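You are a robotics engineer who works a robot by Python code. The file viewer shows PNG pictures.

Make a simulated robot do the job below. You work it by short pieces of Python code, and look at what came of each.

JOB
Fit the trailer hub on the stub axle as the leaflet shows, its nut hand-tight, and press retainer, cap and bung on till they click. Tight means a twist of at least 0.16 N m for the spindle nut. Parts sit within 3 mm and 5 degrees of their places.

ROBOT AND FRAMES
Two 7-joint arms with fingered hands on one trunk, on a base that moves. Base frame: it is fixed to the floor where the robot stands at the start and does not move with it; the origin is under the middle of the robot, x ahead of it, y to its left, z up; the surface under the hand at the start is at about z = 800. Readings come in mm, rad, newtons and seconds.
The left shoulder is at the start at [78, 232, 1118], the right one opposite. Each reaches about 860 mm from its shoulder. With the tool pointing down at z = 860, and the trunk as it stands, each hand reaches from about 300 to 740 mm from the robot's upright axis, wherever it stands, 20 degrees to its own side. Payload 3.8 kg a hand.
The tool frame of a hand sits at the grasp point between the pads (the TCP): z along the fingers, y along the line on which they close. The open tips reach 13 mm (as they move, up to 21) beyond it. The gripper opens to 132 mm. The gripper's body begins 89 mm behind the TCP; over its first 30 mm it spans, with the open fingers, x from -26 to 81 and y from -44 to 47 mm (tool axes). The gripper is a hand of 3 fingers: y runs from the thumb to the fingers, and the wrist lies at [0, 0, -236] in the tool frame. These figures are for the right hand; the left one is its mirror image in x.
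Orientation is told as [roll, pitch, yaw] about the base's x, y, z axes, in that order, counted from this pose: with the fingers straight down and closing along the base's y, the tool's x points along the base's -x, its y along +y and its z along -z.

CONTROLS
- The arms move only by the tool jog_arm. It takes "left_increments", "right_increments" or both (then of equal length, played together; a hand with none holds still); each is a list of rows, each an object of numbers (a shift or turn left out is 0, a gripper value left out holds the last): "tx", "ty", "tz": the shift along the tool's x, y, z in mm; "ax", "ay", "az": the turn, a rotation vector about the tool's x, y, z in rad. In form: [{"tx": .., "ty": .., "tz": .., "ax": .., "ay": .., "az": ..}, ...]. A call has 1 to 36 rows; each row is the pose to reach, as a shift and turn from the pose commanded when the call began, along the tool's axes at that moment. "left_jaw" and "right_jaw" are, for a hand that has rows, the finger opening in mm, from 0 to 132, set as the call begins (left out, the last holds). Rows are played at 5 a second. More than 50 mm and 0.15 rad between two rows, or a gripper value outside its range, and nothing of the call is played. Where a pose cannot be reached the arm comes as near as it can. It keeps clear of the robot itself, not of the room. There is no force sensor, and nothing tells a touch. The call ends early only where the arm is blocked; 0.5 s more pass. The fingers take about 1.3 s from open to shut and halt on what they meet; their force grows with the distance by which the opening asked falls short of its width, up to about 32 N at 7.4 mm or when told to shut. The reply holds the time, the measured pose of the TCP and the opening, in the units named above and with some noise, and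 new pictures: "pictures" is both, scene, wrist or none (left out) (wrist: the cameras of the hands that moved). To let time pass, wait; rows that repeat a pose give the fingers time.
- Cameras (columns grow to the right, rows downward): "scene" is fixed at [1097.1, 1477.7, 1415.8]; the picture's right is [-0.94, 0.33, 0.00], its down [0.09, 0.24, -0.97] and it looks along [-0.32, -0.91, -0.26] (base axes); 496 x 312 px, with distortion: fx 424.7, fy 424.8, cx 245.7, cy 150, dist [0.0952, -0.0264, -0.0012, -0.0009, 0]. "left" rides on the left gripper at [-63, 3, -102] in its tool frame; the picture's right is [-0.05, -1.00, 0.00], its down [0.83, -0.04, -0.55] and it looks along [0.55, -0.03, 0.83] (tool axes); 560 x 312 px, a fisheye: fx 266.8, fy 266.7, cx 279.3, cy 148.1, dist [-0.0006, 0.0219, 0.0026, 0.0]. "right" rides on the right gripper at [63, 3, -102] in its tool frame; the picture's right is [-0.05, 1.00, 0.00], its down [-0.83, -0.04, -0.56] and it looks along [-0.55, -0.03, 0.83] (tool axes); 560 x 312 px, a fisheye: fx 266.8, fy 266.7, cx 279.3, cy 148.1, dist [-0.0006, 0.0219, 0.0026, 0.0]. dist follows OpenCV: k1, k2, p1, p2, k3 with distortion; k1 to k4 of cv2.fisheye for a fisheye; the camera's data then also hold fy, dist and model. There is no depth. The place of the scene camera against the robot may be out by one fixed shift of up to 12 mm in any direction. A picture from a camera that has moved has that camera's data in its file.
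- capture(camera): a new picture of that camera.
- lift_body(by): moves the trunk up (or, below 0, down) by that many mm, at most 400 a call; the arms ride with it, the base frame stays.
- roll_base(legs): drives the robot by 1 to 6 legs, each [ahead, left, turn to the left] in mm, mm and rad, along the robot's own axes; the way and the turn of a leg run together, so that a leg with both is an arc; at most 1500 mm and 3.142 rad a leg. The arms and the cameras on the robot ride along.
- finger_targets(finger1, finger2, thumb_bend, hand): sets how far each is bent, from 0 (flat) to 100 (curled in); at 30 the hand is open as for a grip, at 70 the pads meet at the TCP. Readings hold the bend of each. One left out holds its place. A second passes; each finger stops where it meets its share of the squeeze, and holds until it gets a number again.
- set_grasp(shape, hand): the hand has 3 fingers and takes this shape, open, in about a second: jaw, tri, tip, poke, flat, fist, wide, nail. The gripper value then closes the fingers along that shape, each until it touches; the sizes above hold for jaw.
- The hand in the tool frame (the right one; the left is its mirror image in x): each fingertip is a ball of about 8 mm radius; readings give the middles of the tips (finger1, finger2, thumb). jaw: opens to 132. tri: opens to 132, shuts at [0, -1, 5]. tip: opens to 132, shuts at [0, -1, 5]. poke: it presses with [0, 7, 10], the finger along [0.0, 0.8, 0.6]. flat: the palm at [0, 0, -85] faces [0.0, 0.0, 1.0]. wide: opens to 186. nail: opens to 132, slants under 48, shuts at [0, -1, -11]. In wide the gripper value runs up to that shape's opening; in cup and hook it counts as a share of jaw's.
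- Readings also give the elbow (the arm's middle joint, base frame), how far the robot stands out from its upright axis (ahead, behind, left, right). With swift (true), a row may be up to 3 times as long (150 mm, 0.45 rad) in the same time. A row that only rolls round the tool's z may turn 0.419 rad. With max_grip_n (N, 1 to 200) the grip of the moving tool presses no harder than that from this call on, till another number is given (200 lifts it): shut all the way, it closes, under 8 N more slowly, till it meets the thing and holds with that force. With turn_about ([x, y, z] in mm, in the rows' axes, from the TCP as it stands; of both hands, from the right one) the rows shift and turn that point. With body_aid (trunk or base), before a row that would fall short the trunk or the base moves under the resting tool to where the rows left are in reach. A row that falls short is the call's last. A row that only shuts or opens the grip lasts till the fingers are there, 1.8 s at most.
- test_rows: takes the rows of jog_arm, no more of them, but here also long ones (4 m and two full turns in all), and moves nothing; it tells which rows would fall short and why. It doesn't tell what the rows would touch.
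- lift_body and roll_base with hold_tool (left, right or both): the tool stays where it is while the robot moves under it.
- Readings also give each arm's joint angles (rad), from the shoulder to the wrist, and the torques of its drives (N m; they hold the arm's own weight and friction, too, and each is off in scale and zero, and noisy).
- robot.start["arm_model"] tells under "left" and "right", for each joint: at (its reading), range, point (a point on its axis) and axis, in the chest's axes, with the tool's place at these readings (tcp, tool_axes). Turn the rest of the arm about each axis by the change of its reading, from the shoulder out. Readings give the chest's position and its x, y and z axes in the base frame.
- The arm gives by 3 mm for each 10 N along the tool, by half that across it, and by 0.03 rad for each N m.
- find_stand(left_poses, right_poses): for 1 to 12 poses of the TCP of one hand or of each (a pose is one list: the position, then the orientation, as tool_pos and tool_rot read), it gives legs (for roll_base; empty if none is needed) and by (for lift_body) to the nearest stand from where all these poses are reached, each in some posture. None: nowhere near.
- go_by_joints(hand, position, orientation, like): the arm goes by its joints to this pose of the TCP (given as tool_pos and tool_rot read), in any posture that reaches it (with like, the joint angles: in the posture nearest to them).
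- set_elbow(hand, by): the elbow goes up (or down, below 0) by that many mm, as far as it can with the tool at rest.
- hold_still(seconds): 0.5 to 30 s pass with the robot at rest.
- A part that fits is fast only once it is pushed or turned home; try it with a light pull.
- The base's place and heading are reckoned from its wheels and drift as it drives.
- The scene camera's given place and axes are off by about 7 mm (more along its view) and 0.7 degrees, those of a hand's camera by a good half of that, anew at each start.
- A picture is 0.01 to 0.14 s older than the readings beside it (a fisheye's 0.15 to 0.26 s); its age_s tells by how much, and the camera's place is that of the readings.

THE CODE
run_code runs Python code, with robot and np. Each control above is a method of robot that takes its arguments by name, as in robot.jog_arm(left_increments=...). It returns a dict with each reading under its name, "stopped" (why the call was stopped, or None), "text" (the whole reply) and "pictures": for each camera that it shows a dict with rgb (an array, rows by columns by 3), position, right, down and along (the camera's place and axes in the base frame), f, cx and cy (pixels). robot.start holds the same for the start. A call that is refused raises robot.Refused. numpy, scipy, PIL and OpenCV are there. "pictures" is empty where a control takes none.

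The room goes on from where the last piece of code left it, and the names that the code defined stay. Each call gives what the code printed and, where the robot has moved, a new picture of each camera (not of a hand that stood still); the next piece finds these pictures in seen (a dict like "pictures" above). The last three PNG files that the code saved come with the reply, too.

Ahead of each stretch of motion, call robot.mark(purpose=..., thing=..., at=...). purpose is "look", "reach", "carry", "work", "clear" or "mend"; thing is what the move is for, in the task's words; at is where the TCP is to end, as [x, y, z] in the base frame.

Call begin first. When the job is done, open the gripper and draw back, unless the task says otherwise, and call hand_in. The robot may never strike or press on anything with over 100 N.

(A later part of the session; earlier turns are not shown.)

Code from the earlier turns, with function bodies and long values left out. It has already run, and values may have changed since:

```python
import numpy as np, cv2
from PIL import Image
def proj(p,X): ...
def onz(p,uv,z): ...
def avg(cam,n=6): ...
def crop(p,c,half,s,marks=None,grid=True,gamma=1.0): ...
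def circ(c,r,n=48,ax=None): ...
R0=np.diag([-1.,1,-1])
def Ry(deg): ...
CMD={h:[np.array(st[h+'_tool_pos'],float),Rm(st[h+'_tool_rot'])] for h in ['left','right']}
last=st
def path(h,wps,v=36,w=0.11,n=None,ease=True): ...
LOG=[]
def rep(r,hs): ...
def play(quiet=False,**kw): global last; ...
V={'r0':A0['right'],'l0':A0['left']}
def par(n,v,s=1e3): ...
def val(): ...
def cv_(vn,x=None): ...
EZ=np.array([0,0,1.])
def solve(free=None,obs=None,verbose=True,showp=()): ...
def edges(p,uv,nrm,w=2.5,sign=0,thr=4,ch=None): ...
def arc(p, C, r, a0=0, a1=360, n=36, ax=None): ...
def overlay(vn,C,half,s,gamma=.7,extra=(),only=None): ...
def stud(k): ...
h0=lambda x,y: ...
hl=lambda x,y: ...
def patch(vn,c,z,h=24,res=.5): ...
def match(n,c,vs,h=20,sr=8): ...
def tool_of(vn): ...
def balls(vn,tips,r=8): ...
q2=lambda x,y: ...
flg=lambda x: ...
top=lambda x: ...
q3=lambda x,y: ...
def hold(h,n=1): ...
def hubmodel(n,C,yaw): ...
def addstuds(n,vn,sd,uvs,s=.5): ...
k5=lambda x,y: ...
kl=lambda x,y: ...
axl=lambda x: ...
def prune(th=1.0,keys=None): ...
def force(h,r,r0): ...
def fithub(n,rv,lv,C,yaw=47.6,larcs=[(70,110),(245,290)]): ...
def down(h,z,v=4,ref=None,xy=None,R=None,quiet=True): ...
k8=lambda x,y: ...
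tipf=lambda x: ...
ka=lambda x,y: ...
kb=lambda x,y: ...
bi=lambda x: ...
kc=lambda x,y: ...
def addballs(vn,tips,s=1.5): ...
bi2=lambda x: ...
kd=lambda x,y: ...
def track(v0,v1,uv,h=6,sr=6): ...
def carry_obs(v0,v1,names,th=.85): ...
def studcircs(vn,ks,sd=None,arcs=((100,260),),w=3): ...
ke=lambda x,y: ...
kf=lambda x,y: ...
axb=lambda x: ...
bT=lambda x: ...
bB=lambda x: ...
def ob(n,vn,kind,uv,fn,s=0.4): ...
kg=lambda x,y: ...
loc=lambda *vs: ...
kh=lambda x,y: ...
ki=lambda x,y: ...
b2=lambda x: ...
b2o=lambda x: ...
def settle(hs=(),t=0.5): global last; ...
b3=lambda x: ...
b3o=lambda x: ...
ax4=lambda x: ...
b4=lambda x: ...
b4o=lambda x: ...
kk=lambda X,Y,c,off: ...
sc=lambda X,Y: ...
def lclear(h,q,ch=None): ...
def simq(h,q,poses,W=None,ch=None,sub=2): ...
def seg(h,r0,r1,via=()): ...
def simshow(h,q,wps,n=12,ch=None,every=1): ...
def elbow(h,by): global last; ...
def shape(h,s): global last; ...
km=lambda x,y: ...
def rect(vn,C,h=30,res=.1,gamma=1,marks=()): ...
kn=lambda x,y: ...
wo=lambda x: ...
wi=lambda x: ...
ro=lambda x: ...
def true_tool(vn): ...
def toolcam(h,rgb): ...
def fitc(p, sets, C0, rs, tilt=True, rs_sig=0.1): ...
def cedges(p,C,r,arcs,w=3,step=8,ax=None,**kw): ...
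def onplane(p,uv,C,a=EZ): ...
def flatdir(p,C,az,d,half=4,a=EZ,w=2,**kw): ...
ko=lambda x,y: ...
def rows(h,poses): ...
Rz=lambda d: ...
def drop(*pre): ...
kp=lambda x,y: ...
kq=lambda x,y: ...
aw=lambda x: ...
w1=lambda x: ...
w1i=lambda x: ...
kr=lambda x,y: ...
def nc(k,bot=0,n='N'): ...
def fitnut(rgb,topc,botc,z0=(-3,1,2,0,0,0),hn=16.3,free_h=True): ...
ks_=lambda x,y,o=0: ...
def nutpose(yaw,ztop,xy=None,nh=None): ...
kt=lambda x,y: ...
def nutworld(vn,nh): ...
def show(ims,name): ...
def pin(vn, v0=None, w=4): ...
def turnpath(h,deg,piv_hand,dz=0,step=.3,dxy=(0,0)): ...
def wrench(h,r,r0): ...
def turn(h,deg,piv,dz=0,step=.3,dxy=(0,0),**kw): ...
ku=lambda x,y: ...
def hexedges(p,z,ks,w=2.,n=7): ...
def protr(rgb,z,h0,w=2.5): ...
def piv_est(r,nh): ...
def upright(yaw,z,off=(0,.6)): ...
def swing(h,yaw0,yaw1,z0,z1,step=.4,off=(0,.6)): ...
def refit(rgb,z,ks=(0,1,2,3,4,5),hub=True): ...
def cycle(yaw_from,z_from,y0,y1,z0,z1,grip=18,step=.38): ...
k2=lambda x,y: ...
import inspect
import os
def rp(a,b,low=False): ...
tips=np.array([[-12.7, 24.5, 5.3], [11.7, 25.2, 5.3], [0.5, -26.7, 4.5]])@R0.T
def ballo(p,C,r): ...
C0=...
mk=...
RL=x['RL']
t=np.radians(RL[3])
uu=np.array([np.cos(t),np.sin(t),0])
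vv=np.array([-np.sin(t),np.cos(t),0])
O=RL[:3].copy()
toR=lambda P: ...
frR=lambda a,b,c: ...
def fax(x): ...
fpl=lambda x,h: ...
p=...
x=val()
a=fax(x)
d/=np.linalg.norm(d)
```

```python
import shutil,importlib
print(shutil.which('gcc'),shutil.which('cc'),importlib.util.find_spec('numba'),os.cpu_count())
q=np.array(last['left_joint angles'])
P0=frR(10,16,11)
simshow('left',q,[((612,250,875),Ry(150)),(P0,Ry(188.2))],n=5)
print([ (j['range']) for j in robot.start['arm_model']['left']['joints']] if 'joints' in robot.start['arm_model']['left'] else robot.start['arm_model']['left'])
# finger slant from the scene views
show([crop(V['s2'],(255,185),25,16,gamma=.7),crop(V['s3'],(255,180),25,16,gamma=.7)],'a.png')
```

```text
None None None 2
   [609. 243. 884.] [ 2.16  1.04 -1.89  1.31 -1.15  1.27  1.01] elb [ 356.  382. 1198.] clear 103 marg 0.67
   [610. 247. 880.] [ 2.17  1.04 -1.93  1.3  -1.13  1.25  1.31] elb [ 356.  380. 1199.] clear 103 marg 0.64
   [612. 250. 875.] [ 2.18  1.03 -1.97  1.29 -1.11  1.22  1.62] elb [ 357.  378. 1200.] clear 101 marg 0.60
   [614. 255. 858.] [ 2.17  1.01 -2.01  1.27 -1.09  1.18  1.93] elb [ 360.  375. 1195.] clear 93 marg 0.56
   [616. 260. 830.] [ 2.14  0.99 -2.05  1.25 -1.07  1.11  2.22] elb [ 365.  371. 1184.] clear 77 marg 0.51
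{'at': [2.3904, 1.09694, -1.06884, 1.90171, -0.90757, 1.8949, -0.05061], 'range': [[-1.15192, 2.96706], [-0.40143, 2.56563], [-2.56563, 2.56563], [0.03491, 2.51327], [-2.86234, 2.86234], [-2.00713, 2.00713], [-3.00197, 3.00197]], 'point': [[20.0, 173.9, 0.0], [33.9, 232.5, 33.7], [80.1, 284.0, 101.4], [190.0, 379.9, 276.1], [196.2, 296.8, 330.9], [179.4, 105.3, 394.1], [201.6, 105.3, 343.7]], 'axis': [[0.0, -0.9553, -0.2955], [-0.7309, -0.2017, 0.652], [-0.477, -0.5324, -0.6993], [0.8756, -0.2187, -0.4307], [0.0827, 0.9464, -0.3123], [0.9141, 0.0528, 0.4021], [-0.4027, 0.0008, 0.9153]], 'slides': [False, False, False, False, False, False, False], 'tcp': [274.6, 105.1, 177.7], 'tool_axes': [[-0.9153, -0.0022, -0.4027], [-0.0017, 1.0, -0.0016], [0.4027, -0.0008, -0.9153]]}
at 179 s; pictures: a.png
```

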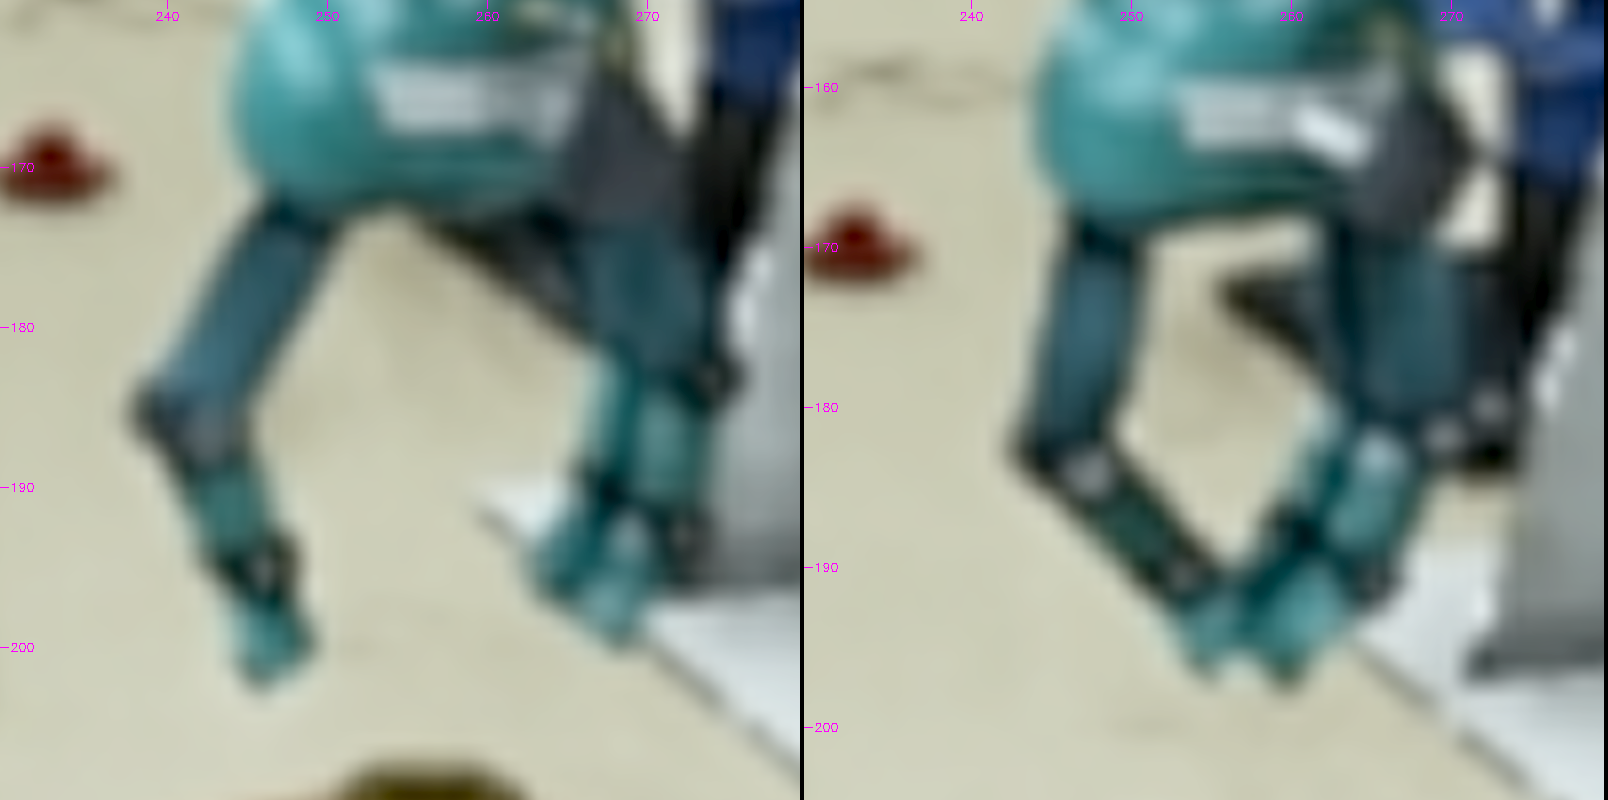

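```python
def sim2(aim,mu_f,mu_r,T,N,Fset=4.,lat=12.,rb=7.5,dt=2.5e-4,follow=lambda t:1,rec=12,y0=-29):
    m=8e-6;I=m*125;g=9810;k=8.;c=2*np.sqrt(k*m)*.35
    tau=np.full(N,np.radians(13.5));y=np.full(N,-5.6+4*.233);z=np.full(N,-2.3+4*.972);vy=np.zeros(N);vz=vy.copy();w=vy.copy()
    a0=aim(0);fy=a0[0]+np.zeros(N);fz=a0[1]+np.zeros(N);fvy=vy.copy();fvz=vy.copy();off=vy.copy();mf=2e-5
    vr=np.array([-18.3,18.3,-19.4,19.4])[:,None];vzt=np.array([0,0,12.5,12.5])[:,None]-4
    cy=np.array([15.1,20.7,-15.1,-20.7])[:,None];S=np.zeros((13,N));out=[];Fm=vy.copy();ph0=a0[2]+np.zeros(N);n=int(T/dt)
    for it in range(n):
        t=it*dt;cs,sn=np.cos(tau),np.sin(tau);ay,az,ph=aim(t)
        ph=ph+np.radians(.7)*off;om=(ph-ph0)/dt;ph0=ph
        py=y+vr*cs+vzt*sn;pz=z-vr*sn+vzt*cs
        d1=-6.6-pz;ny1=np.zeros_like(py);nz1=ny1+1
        e=np.abs(py)-17.9;dx=2.8-np.abs(e);dz=-pz;side=dx<dz;d2=np.minimum(dx,dz);ny2=np.where(side,np.sign(e)*np.sign(py),0);nz2=1.-side
        ro=(cy-y)*cs+z*sn;ze=(cy-y)*sn-z*cs+4;wd=18.3+1.1*np.clip((ze-9)/3.5,0,1)
        dr=wd-np.abs(ro);da=6.25-np.abs(ze-6.25);sd=dr<da;d3=np.minimum(dr,da);nr=np.where(sd,-np.sign(ro),0);na=np.where(sd,np.where(ze>9,.3,0),-np.sign(ze-6.25))
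        ny3=nr*cs+na*sn;nz3=-nr*sn+na*cs
        ro=(fy-y)*cs-(fz-z)*sn;ze=(fy-y)*sn+(fz-z)*cs+4;rad=np.hypot(ro,lat)
        qr=np.maximum(rad-18.3,0);qa=ze-np.clip(ze,0,12.5);di=np.hypot(qr,qa)+1e-9;d4=rb-di
        nr=-qr/di*ro/rad;na=-qa/di;ny4=nr*cs+na*sn;nz4=-nr*sn+na*cs
        D=np.vstack([d1,d2,d3,d4]);NY=np.vstack([ny1,ny2,ny3,ny4]);NZ=np.vstack([nz1,nz2,nz3,nz4])
        PY=np.vstack([py,py,cy+0*py,fy+rb*ny4])-y;PZ=np.vstack([pz,pz,0*pz,fz+rb*nz4])-z
        UY=vy+w*PZ;UZ=vz-w*PY;UY[12]-=fvy-om*rb*nz4;UZ[12]-=fvz+om*rb*ny4
        nn=np.hypot(NY,NZ)+1e-9;TY=-NZ/nn;TZ=NY/nn
        fn=np.where(D>0,np.maximum(k*D-c*(UY*NY+UZ*NZ),0),0);ut=UY*TY+UZ*TZ
        lim=fn*mu_r;lim[12]=fn[12]*mu_f
        S=np.clip(S-.6*k*ut*dt,-lim,lim);ft=np.clip(S-.3*c*ut,-lim,lim)
        FY=fn*NY+ft*TY;FZ=fn*NZ+ft*TZ
        vy+=FY.sum(0)/m*dt;vz+=(FZ.sum(0)/m-g)*dt;w+=(PZ*FY-PY*FZ).sum(0)/I*dt
        y+=vy*dt;z+=vz*dt;tau+=w*dt
        fvy+=(3.7*(ay+off-fy)-.03*fvy-FY[12])/mf*dt;fvz+=(2.4*(az-fz)-.03*fvz-FZ[12])/mf*dt;fy+=fvy*dt;fz+=fvz*dt
        off+=follow(t)*np.clip(Fset-FY[12],0,None)/Fset*45*dt*(ay+off<follow.lim)
        Fm=np.maximum(Fm,np.hypot(3.7*(ay+off-fy),2.4*(az-fz)))
        if (it+1)%(n//rec)==0: out.append(np.c_[np.degrees(tau),y,z,fy,fz])
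    return np.array(out),Fm
import itertools,time
G=np.array(list(itertools.product([0,25],[24,30,38],[5.5,8],[.7,1.1,1.8],[.4,.9])));tl,h1,h0,mf_,mr_=G.T
def aim(t):
    s=np.clip((t-.25)/1.2,0,1);return -29+0*h0,h0+(h1-h0)*s,np.radians(tl)*np.clip(s*1.5,0,1)
fo=lambda t:1;fo.lim=16
t0=time.time();o,Fm=sim2(aim,mf_,mr_,3.0,len(G),follow=fo);print(time.time()-t0)
for i,g_ in enumerate(G): print(g_,o[:,i,0].round().astype(int),o[-1,i,1:4].round(),'F',Fm[i].round())
```

```text
7.98758339881897
[ 0.  24.   5.5  0.7  0.4] [14 20 27 35 43 51 52 53 53 53 53 53] [  2.  12. -16.] F 5.0
[ 0.  24.   5.5  0.7  0.9] [14 20 27 35 43 51 53 53 53 53 53 53] [  2.  12. -16.] F 5.0
[ 0.  24.   5.5  1.1  0.4] [14 20 27 35 43 51 53 53 53 53 53 53] [  2.  12. -16.] F 5.0
[ 0.  24.   5.5  1.1  0.9] [14 20 27 35 43 51 52 53 53 53 53 53] [  2.  12. -16.] F 5.0
[ 0.  24.   5.5  1.8  0.4] [14 20 27 35 43 51 53 53 53 53 53 53] [  2.  12. -16.] F 5.0
[ 0.  24.   5.5  1.8  0.9] [14 21 28 35 43 52 53 54 54 54 54 54] [  3.  13. -16.] F 5.0
[ 0.  24.   8.   0.7  0.4] [14 20 26 33 40 46 47 47 47 47 47 47] [  1.  11. -16.] F 5.0
[ 0.  24.   8.   0.7  0.9] [14 20 26 33 40 46 47 47 47 47 47 47] [  1.  11. -16.] F 5.0
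[ 0.  24.   8.   1.1  0.4] [14 20 26 33 40 46 47 47 47 47 47 47] [  1.  11. -16.] F 5.0
[ 0.  24.   8.   1.1  0.9] [14 20 27 33 40 47 47 47 47 47 47 47] [  1.  11. -16.] F 5.0
[ 0.  24.   8.   1.8  0.4] [14 20 26 33 40 46 47 47 47 47 47 47] [  1.  11. -16.] F 5.0
[ 0.  24.   8.   1.8  0.9] [15 20 27 33 40 47 47 48 48 48 48 48] [  1.  11. -16.] F 5.0
[ 0.  30.   5.5  0.7  0.4] [ 14  22  32  42  54  68  90 112 121 121 121 121] [23. 20. 16.] F 4.0
[ 0.  30.   5.5  0.7  0.9] [ 14  22  32  42  54  68  93 116 180 180 180 180] [42.  2. 16.] F 4.0
[ 0.  30.   5.5  1.1  0.4] [ 14  22  32  42  54  68  76 115 180 180 180 180] [45.  2. 16.] F 7.0
[ 0.  30.   5.5  1.1  0.9] [ 14  22  32  42  54  68  76 101 122 180 180 180] [44.  2. 16.] F 7.0
[ 0.  30.   5.5  1.8  0.4] [ 14  22  32  42  54  68  76  80  84 180 180 180] [43.  2. 16.] F 8.0
[ 0.  30.   5.5  1.8  0.9] [ 14  23  32  43  55  69  77  82  86 195 195 195] [29.  7. 16.] F 9.0
[ 0.  30.   8.   0.7  0.4] [14 22 31 40 50 61 66 67 68 69 69 70] [ 7. 15. -7.] F 8.0
[ 0.  30.   8.   0.7  0.9] [14 22 31 40 50 61 66 67 68 69 70 70] [ 7. 15. -7.] F 8.0
[ 0.  30.   8.   1.1  0.4] [14 22 31 40 50 61 66 68 69 69 70 70] [ 7. 15. -7.] F 8.0
[ 0.  30.   8.   1.1  0.9] [14 22 31 41 51 62 66 68 70 70 71 71] [ 7. 16. -6.] F 8.0
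[ 0.  30.   8.   1.8  0.4] [14 22 31 40 50 62 66 68 69 69 70 70] [ 7. 15. -7.] F 8.0
[ 0.  30.   8.   1.8  0.9] [15 23 31 41 51 62 67 69 70 71 72 72] [ 7. 16. -6.] F 8.0
[ 0.  38.   5.5  0.7  0.4] [ 14  25  38  53  71  86 104 180 180 180 180 180] [43.  2. 16.] F 4.0
[ 0.  38.   5.5  0.7  0.9] [ 14  25  38  53  71  91 110 179 180 180 180 180] [41.  2. 16.] F 4.0
[ 0.  38.   5.5  1.1  0.4] [ 14  25  38  53  71  86 106 180 180 180 180 180] [43.  2. 16.] F 4.0
[ 0.  38.   5.5  1.1  0.9] [ 14  25  38  53  71  90 110 179 180 180 180 180] [42.  2. 16.] F 4.0
[ 0.  38.   5.5  1.8  0.4] [ 14  25  38  53  71  86 103 107 107 107 107 107] [21. 19. 16.] F 4.0
[ 0.  38.   5.5  1.8  0.9] [ 14  26  39  53  72  91 110 180 180 180 180 180] [41.  2. 16.] F 4.0
[ 0.  38.   8.   0.7  0.4] [ 14  25  37  51  67  84 101 180 180 180 180 180] [43.  2. 16.] F 4.0
[ 0.  38.   8.   0.7  0.9] [ 14  25  37  51  67  86 145 180 180 180 180 180] [45.  2. 16.] F 4.0
[ 0.  38.   8.   1.1  0.4] [ 14  25  37  51  67  84  99 180 180 180 180 180] [44.  2. 16.] F 4.0
[ 0.  38.   8.   1.1  0.9] [ 14  25  37  51  67  86 105 180 180 180 180 180] [44.  2. 16.] F 4.0
[ 0.  38.   8.   1.8  0.4] [ 14  25  37  51  67  84  99 107 107 107 107 107] [21. 19. 16.] F 4.0
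[ 0.  38.   8.   1.8  0.9] [ 15  25  38  51  67  86 102 112 112 112 112 112] [20. 21. 16.] F 4.0
[25.  24.   5.5  0.7  0.4] [ 14  22  30  40  50  75  96 126 132 132 132 132] [27. 19. 16.] F 4.0
[25.  24.   5.5  0.7  0.9] [ 14  22  30  40  50  76 102 187 190 190 190 190] [41.  5. 16.] F 4.0
[25.  24.   5.5  1.1  0.4] [ 14  22  30  40  50  60  82 108 131 131 131 131] [26. 19. 16.] F 4.0
[25.  24.   5.5  1.1  0.9] [ 14  22  30  40  50  60  86 115 190 190 190 190] [41.  5. 16.] F 4.0
[25.  24.   5.5  1.8  0.4] [ 14  22  30  40  50  60  63  65  66  66  66 104] [ 5. 14. -4.] F 7.0
[25.  24.   5.5  1.8  0.9] [ 14  22  31  41  51  61  65  98 125 194 194 194] [30.  6. 16.] F 6.0
[25.  24.   8.   0.7  0.4] [14 21 29 37 44 52 53 53 53 53 53 53] [  3.  13. -16.] F 5.0
[25.  24.   8.   0.7  0.9] [14 21 29 37 44 52 53 54 54 54 54 54] [  3.  13. -16.] F 5.0
[25.  24.   8.   1.1  0.4] [14 21 29 37 44 52 53 54 54 54 54 54] [  3.  13. -16.] F 5.0
[25.  24.   8.   1.1  0.9] [14 22 29 37 45 52 54 54 54 54 54 54] [  3.  13. -16.] F 5.0
[25.  24.   8.   1.8  0.4] [14 21 29 37 44 52 53 54 54 54 54 54] [  3.  13. -16.] F 5.0
[25.  24.   8.   1.8  0.9] [15 22 29 37 45 53 54 54 54 55 55 55] [  3.  13. -15.] F 6.0
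[25.  30.   5.5  0.7  0.4] [ 14  24  35  48  72  93 118 180 180 180 180 180] [45.  2. 16.] F 4.0
[25.  30.   5.5  0.7  0.9] [ 14  24  35  48  73  94 119 180 180 180 180 180] [45.  2. 16.] F 4.0
[25.  30.   5.5  1.1  0.4] [ 14  24  35  48  62  85 107 121 121 121 121 121] [23. 20. 16.] F 4.0
[25.  30.   5.5  1.1  0.9] [ 14  24  35  48  62  85 108 179 180 180 180 180] [44.  2. 16.] F 4.0
[25.  30.   5.5  1.8  0.4] [ 14  24  35  48  62  80  95 138 180 180 180 180] [43.  2. 16.] F 4.0
[25.  30.   5.5  1.8  0.9] [ 14  24  36  49  63  82 103 150 180 180 180 180] [41.  2. 16.] F 4.0
[25.  30.   8.   0.7  0.4] [ 14  23  34  44  56  75  88 110 180 180 180 180] [43.  2. 16.] F 4.0
[25.  30.   8.   0.7  0.9] [ 14  23  34  45  56  76  95 120 180 180 180 180] [44.  2. 16.] F 4.0
[25.  30.   8.   1.1  0.4] [ 14  24  34  45  56  69 101 113 180 180 180 180] [43.  2. 16.] F 6.0
[25.  30.   8.   1.1  0.9] [ 14  24  34  45  57  70  97 117 190 190 190 190] [40.  5. 16.] F 5.0
[25.  30.   8.   1.8  0.4] [ 14  24  34  45  56  69  78  82 121 180 180 180] [44.  2. 16.] F 8.0
[25.  30.   8.   1.8  0.9] [ 15  24  34  45  57  70  79  84 123 191 191 191] [37.  5. 16.] F 8.0
[25.  38.   5.5  0.7  0.4] [ 14  26  41  62  84 102 125 180 180 180 180 180] [45.  2. 16.] F 4.0
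[25.  38.   5.5  0.7  0.9] [ 14  27  42  62  84 102 125 180 180 180 180 180] [44.  2. 16.] F 4.0
[25.  38.   5.5  1.1  0.4] [ 14  27  42  59  81  92 115 180 180 180 180 180] [43.  2. 16.] F 4.0
[25.  38.   5.5  1.1  0.9] [ 14  27  42  59  81  99 119 180 180 180 180 180] [42.  2. 16.] F 4.0
[25.  38.   5.5  1.8  0.4] [ 14  27  42  59  80  91 108 180 180 180 180 180] [43.  2. 16.] F 4.0
[25.  38.   5.5  1.8  0.9] [ 14  27  42  60  81  99 118 180 180 180 180 180] [41.  2. 16.] F 4.0
[25.  38.   8.   0.7  0.4] [ 14  26  40  55  75  88 107 180 180 180 180 180] [43.  2. 16.] F 4.0
[25.  38.   8.   0.7  0.9] [ 14  26  40  56  75  94 113 180 180 180 180 180] [42.  2. 16.] F 4.0
[25.  38.   8.   1.1  0.4] [ 14  26  40  56  74  87 108 180 180 180 180 180] [43.  2. 16.] F 4.0
[25.  38.   8.   1.1  0.9] [ 14  27  40  56  74  93 113 180 180 180 180 180] [41.  2. 16.] F 4.0
[25.  38.   8.   1.8  0.4] [ 14  26  40  56  74  87 105 108 108 108 108 108] [21. 19. 16.] F 4.0
[25.  38.   8.   1.8  0.9] [ 15  27  40  56  75  94 112 180 180 180 180 180] [42.  2. 16.] F 4.0
at 179 s; pictures: none, as the robot has not moved
```

```python
DC=np.array([.8,.9,1.0])
YF=188.2
Pend=frR(10,9,12)-DC
robot.mark(purpose='mend',thing='retainer',at=Pend.round(1).tolist())
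pp=path('left',[(frR(8,6,56)-DC,Ry(160)),(frR(10,9,36)-DC,Ry(YF))],v=20,w=.13)
print(len(pp))
r=play(left=pp,left_jaw=62,max_grip_n=4)
r=settle(['left']);print(r['left_fingertips'])
V['l46']=avg('left',6)
show([crop(V['l46'],(290,125),100,7,gamma=.7)],'a.png')
```

```text
16
left pos [615.3 253.  853.4] err [-0.77  0.61 -0.11] rpy° [   0.06   -0.06 -171.6 ] w 61.3 bend [52.0, 51.0, 52.0]
   q [2.173, 0.984, -2.059, 1.244, -1.044, 1.147, 2.231] tq [16.54, 2.29, 4.24, -2.36, 0.02, 0.1, -0.05] elb [365.5, 367.6, 1199.7]
   t 182.3 stopped None chest [32.8, 0.0, 1103.8]
left pos [615.6 252.7 853.7] err [-0.47  0.31  0.19] rpy° [   0.06   -0.06 -171.6 ] w 61.3 bend [52.0, 51.0, 52.0]
   q [2.173, 0.983, -2.058, 1.243, -1.044, 1.148, 2.229] tq [17.11, 2.44, 3.71, -1.9, -0.03, 0.05, -0.02] elb [365.5, 367.6, 1199.7]
   t 182.8 stopped None chest [32.8, 0.0, 1103.8]
[[-11.7, 38.7, 5.1], [11.8, 38.7, 4.7], [0.0, -39.5, 5.1]]
at 183 s; pictures: scene, left, a.png
```

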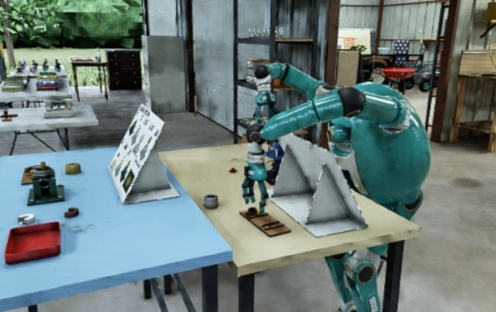

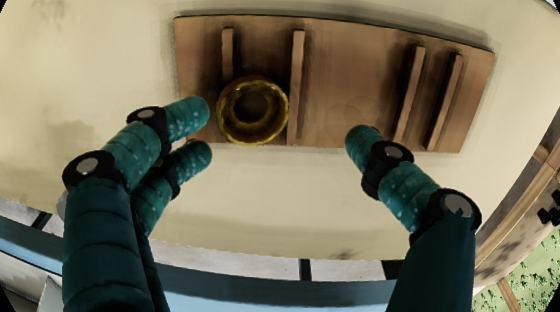

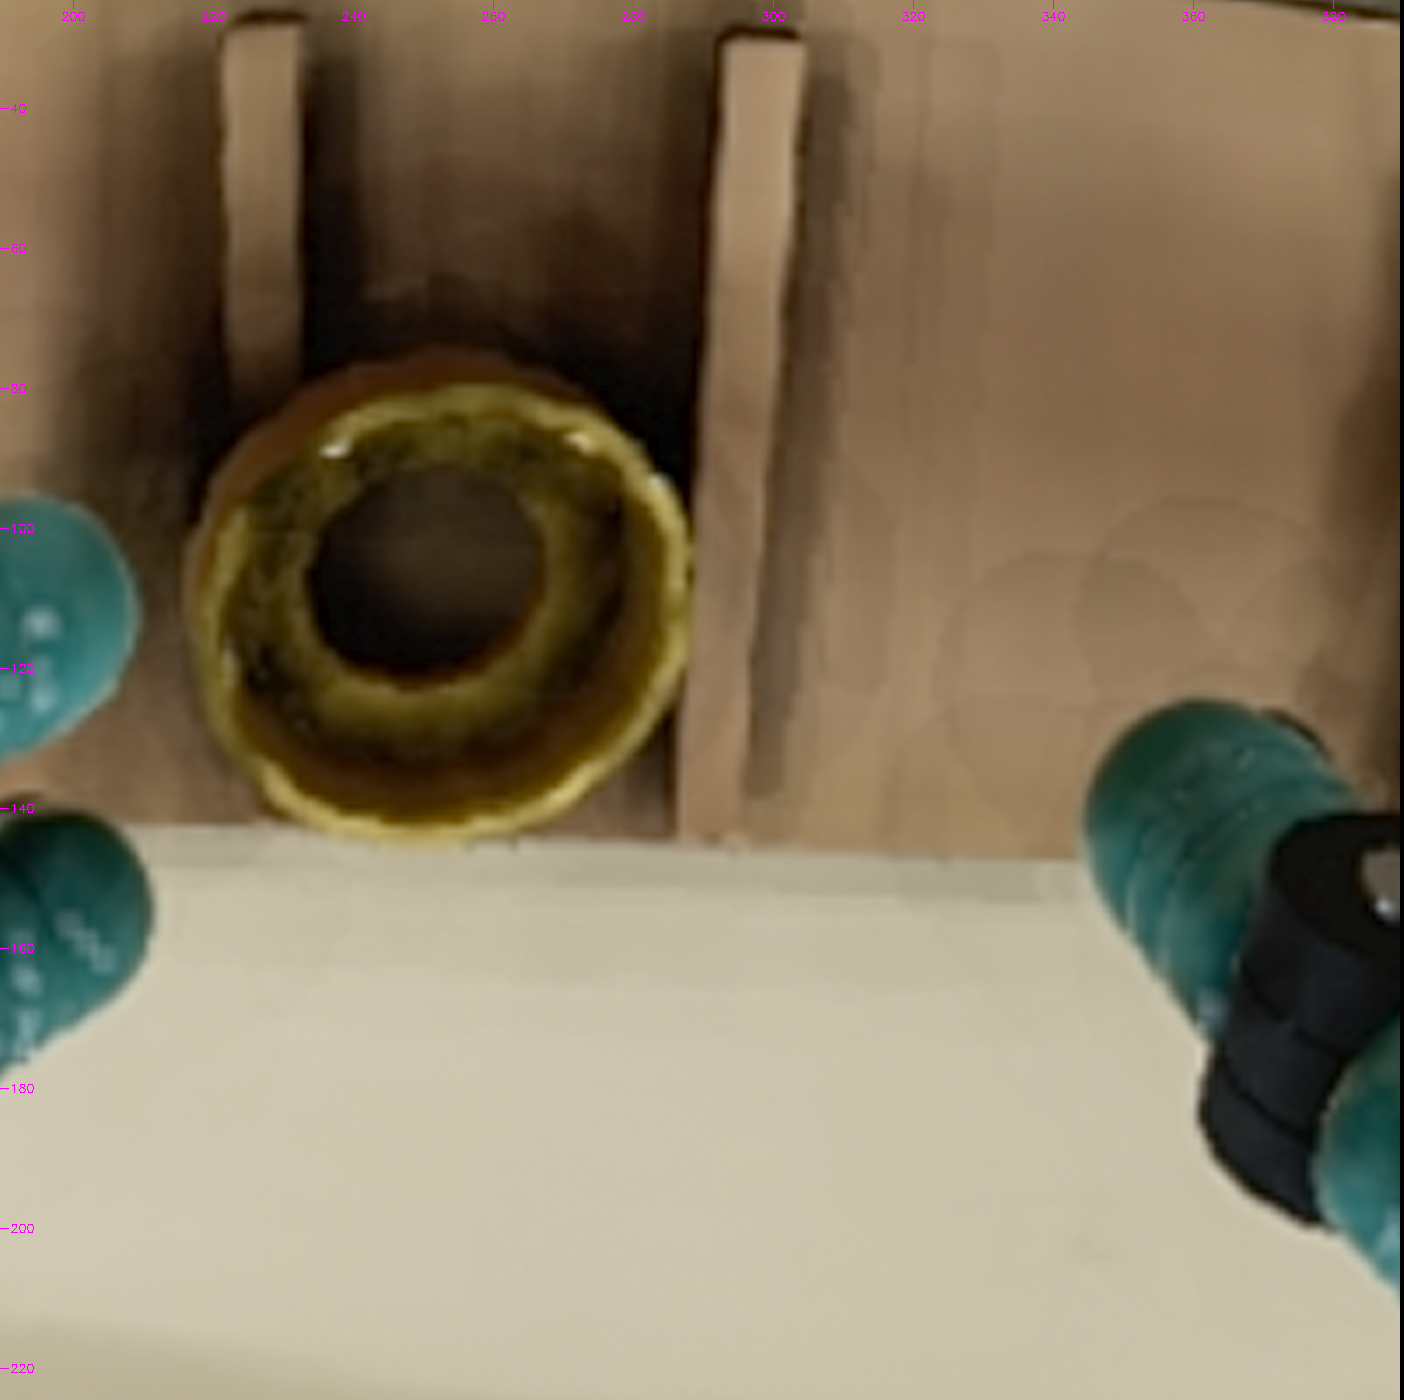

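```python
vn='l46'
for i,(k,uv) in enumerate([((-1,2),(304.6,30.5)),((-1,1),(292.8,30.2)),((-1,-1),(232.8,27.8)),((-1,-2),(221.6,28.3)),((-1,'B'),(173.5,18.5))][:4]): ob('rl%d'%i,vn,'pt',np.array(uv,float),rp(*k),.6)
ob('rl5',vn,'pt',np.array((286.2,142.)),rp(1,1),1.5)
p=cv_(vn)
hole=np.array([(267.5,104),(266,96),(258,91.5),(248,90.7),(238,96),(233.5,106),(235,116),(242,122),(250,123),(259,120),(265,113)],float)
ob('fh',vn,'circ',hole[[0,5,6,7,8,9,10]],lambda x:(fpl(x,1.5),x['Rhole'],fax(x)),.6)
ob('fr',vn,'circ',np.array([(258,79.3),(270,81.5),(280,89),(286.5,98),(288.3,106),(287.5,118),(283,128),(273,138.5),(262,143.2),(248,144.8),(236,142.8),(226,136),(219.5,124),(217.7,112),(219.5,103),(225,94),(235,85),(246,80.5)],float),lambda x:(fpl(x,12.5),x['Rrim'],fax(x)),.6)
solve(['v_l46'],[k for k in loc('l46') if k.startswith('rl')],True,['v_l46'])
solve(['FP','Rrim','v_l46'],['fh@l44','fh@l45','fr@l44']+loc('l46'),True,['FP','Rrim','v_l46'])
x=val();a=fax(x);print('tilt',np.degrees(np.arccos(a[2])),'plate centre',toR(fpl(x,0)))
d=vv-a*(a@vv);d/=np.linalg.norm(d)
for nm,P in [('near plate',fpl(x,0)+18.3*d),('far plate',fpl(x,0)-18.3*d),('near rim',fpl(x,12.5)+x['Rrim']*d),('far rim',fpl(x,12.5)-x['Rrim']*d)]: print(nm,toR(P))
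Pt,Rt=true_tool(vn);print('tcp',toR(Pt),'cmd',toR(CMD['left'][0]),[toR(Pt+Rt@np.array(f)) for f in r['left_fingertips']])
show([overlay(vn,(258,90),80,10,.6,extra=[circ(fpl(x,0),18.3,ax=a) if 'ax' in inspect.signature(circ).parameters else np.array([fpl(x,0)+18.3*(np.cos(t)*d+np.sin(t)*np.cross(a,d)) for t in np.linspace(0,6.28,50)])])],'a.png')
```

```text
rms {'rl0@l46': 0.18, 'rl1@l46': 0.38, 'rl2@l46': 0.21, 'rl3@l46': 0.17, 'rl5@l46': 0.97}
v_l46 [-0.29  0.98 -0.66 -1.29 -1.12  0.89] +- [0.52 0.59 0.77 3.62 3.61 3.58]
rms {'fh@l44': 0.17, 'fh@l45': 0.14, 'fr@l44': 0.55, 'rl0@l46': 0.39, 'rl1@l46': 0.15, 'rl2@l46': 0.41, 'rl3@l46': 0.25, 'rl5@l46': 1.28, 'fh@l46': 0.54, 'fr@l46': 0.75}
FP [10.07 -5.75 -1.23 -0.05  0.29] +- [0.1  0.22 0.51 0.02 0.02]
Rrim [19.21] +- [0.13]
v_l46 [-0.12  1.   -0.72 -0.63  0.02 -1.37] +- [0.52 0.56 0.6  3.57 3.52 3.41]
tilt 16.58511626889206 plate centre [10.07 -5.75 -1.23]
near plate [10.33 11.81 -6.37]
far plate [  9.8  -23.31   3.91]
near rim [ 9.73 16.2   5.35]
far rim [  9.18 -20.67  16.14]
tcp [10.08 10.44 36.06] cmd [ 9.08  8.22 35.  ] [array([ -1.52, -28.3 ,  31.04]), array([ 21.98, -28.24,  31.45]), array([ 9.98, 49.93, 30.88])]
Traceback (most recent call last):
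  File "code117", line 15, in <module>
    show([overlay(vn,(258,90),80,10,.6,extra=[circ(fpl(x,0),18.3,ax=a) if 'ax' in inspect.signature(circ).parameters else np.array([fpl(x,0)+18.3*(np.cos(t)*d+np.sin(t)*np.cross(a,d)) for t in np.linspace(0,6.28,50)])])],'a.png')
                                              ~~~~^^^^^^^^^^^^^^^^^^^^
  File "code4", line 31, in circ
    return np.array(c,float)+Q
           ~~~~~~~~~~~~~~~~~^~
ValueError: operands could not be broadcast together with shapes (3,) (48,)
at 183 s; pictures: none, as the robot has not moved
```

```python
DR=np.array([1.0,2.1,1.05])   # true minus command, rail frame
cR=lambda a,b,c: frR(*(np.array([a,b,c])-DR))
r0=last
r=play(left=path('left',[(cR(10,8.2,12.3),None)],v=8));print(force('left',r,r0))
r=robot.finger_targets(finger1=65,finger2=65,hand='left');last=r;LOG.append(r);rep(r,['left']);print(r['left_fingertips'])
r=settle(['left']);print(r['left_fingertips'],force('left',r,LOG[-3]))
V['l47']=avg('left',6)
show([crop(V['l47'],(260,125),80,8,gamma=.6)],'a.png')
```

```text
left pos [615.  250.7 828.7] err [-1.3   0.42 -1.06] rpy° [   0.06   -0.17 -171.6 ] w 61.3 bend [52.0, 51.0, 52.0]
   q [2.131, 0.962, -2.061, 1.237, -1.056, 1.105, 2.236] tq [17.34, 3.36, 3.69, -1.92, -0.09, 0.0, 0.01] elb [367.2, 364.9, 1187.4]
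   t 183.8 stopped None chest [32.9, 0.1, 1103.8]
[-0.26 -0.31 -0.43]
left pos [614.4 251.3 830.4] err [-1.9   1.02  0.64] rpy° [   0.06   -0.06 -171.6 ] w 58.3 bend [55.0, 55.0, 52.0]
   q [2.131, 0.963, -2.061, 1.237, -1.056, 1.105, 2.236] tq [16.79, 3.26, 3.29, -2.18, -0.06, 0.1, 0.02] elb [366.7, 364.4, 1183.1]
   t 185.1 stopped None chest [32.8, 0.0, 1103.8]
[[-12.7, 32.8, 5.7], [11.6, 31.9, 6.6], [0.0, -39.5, 5.1]]
left pos [614.3 251.3 830.4] err [-2.    1.02  0.64] rpy° [   0.06   -0.06 -171.6 ] w 53.5 bend [58.0, 57.0, 52.0]
   q [2.131, 0.963, -2.061, 1.237, -1.056, 1.105, 2.236] tq [16.81, 3.45, 3.52, -2.09, -0.12, 0.1, -0.04] elb [366.7, 364.4, 1183.1]
   t 185.7 stopped None chest [32.8, 0.0, 1103.8]
[[-12.2, 27.6, 6.0], [12.3, 28.5, 6.8], [0.0, -39.5, 5.1]] [ 0.21 -0.39  0.37]
at 187 s; pictures: scene, left, a.png
```

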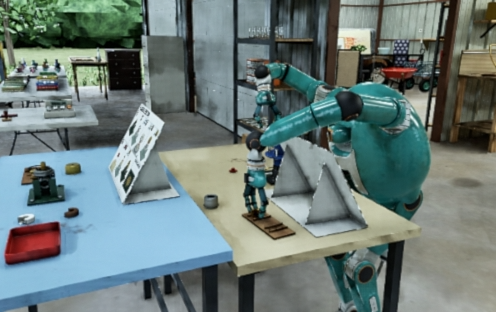

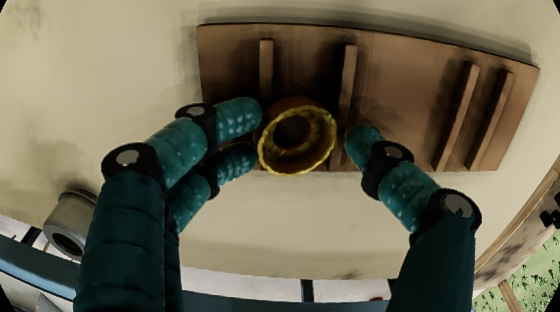

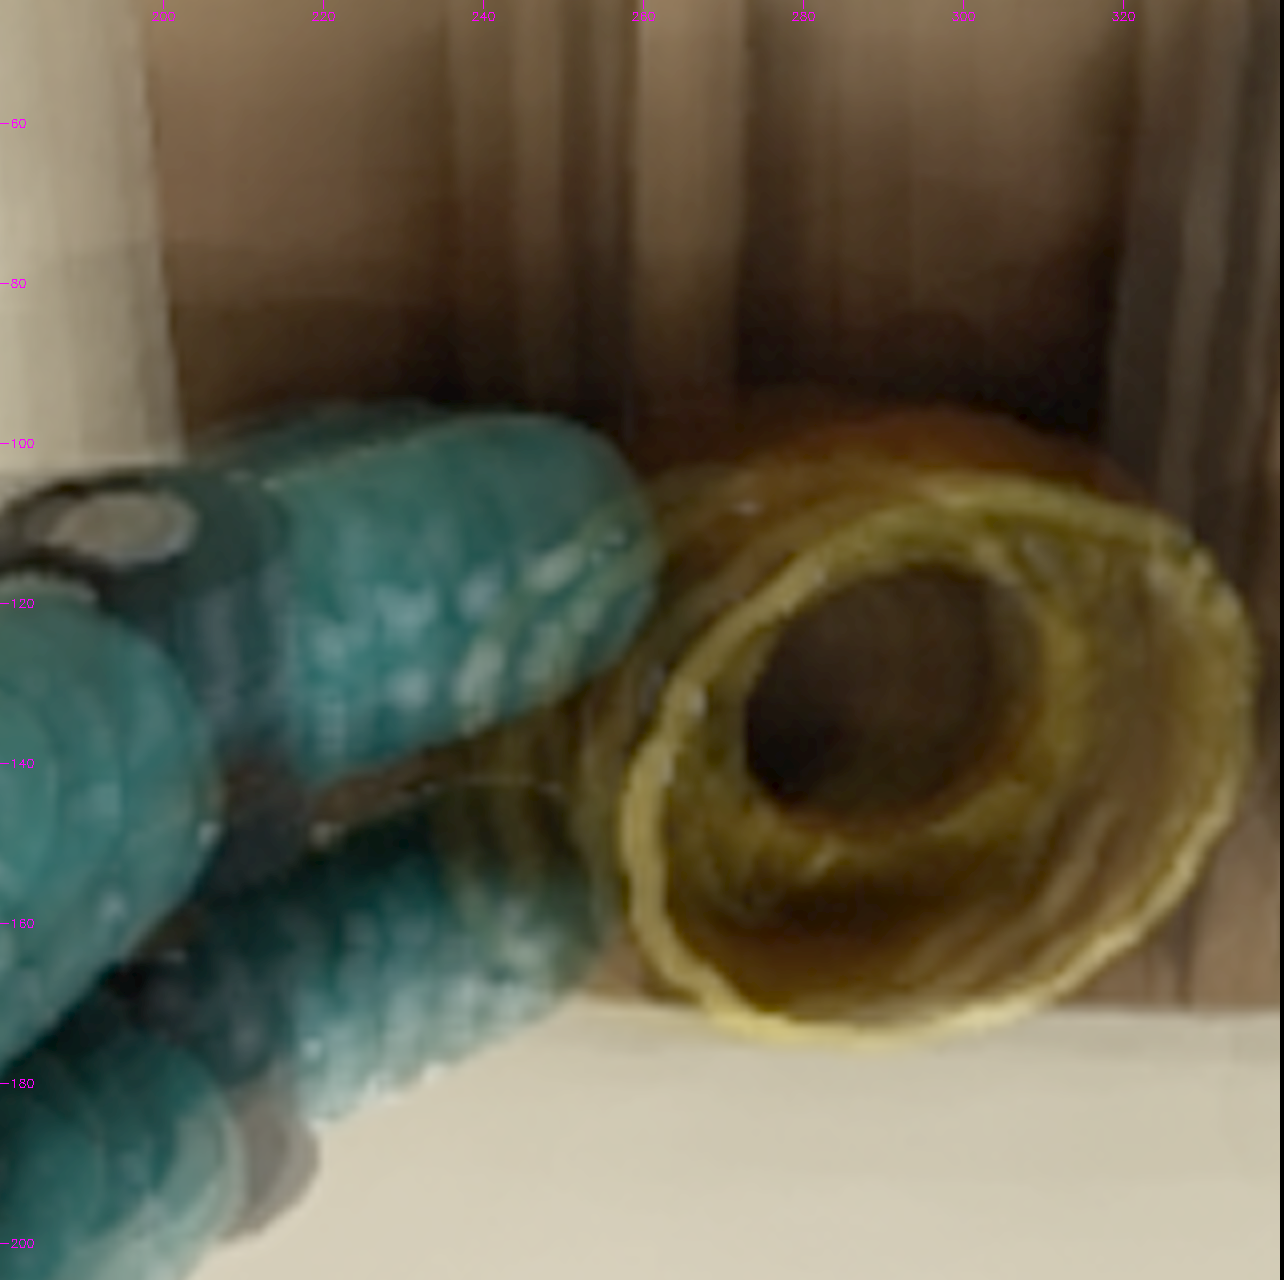

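```python
V['l48']=avg('left',6);rr=robot.capture(camera='left');print(rr['clock'],rr.get('left_fingertips'),rr.get('left_bend'),rr.get('left_tool_pos'))
show([crop(V['l48'],(300,110),85,10,gamma=.55)],'a.png')
Image.fromarray(cv2.resize(V['l48']['rgb'][:200,180:],None,fx=5,fy=5,interpolation=cv2.INTER_CUBIC)).save('b.png')
```

```text
Traceback (most recent call last):
  File "code119", line 2, in <module>
    V['l48']=avg('left',6);rr=robot.capture(camera='left');print(rr['clock'],rr.get('left_fingertips'),rr.get('left_bend'),rr.get('left_tool_pos'))
                                                                 ~~^^^^^^^^^
KeyError: 'clock'
at 187 s; pictures: none, as the robot has not moved
```

```python
show([crop(V['l48'],(300,110),85,10,gamma=.55)],'a.png')
Image.fromarray(cv2.resize(V['l48']['rgb'][:200,180:],None,fx=5,fy=5,interpolation=cv2.INTER_CUBIC)).save('b.png')
```

```text
at 187 s; pictures: a.png, b.png
```

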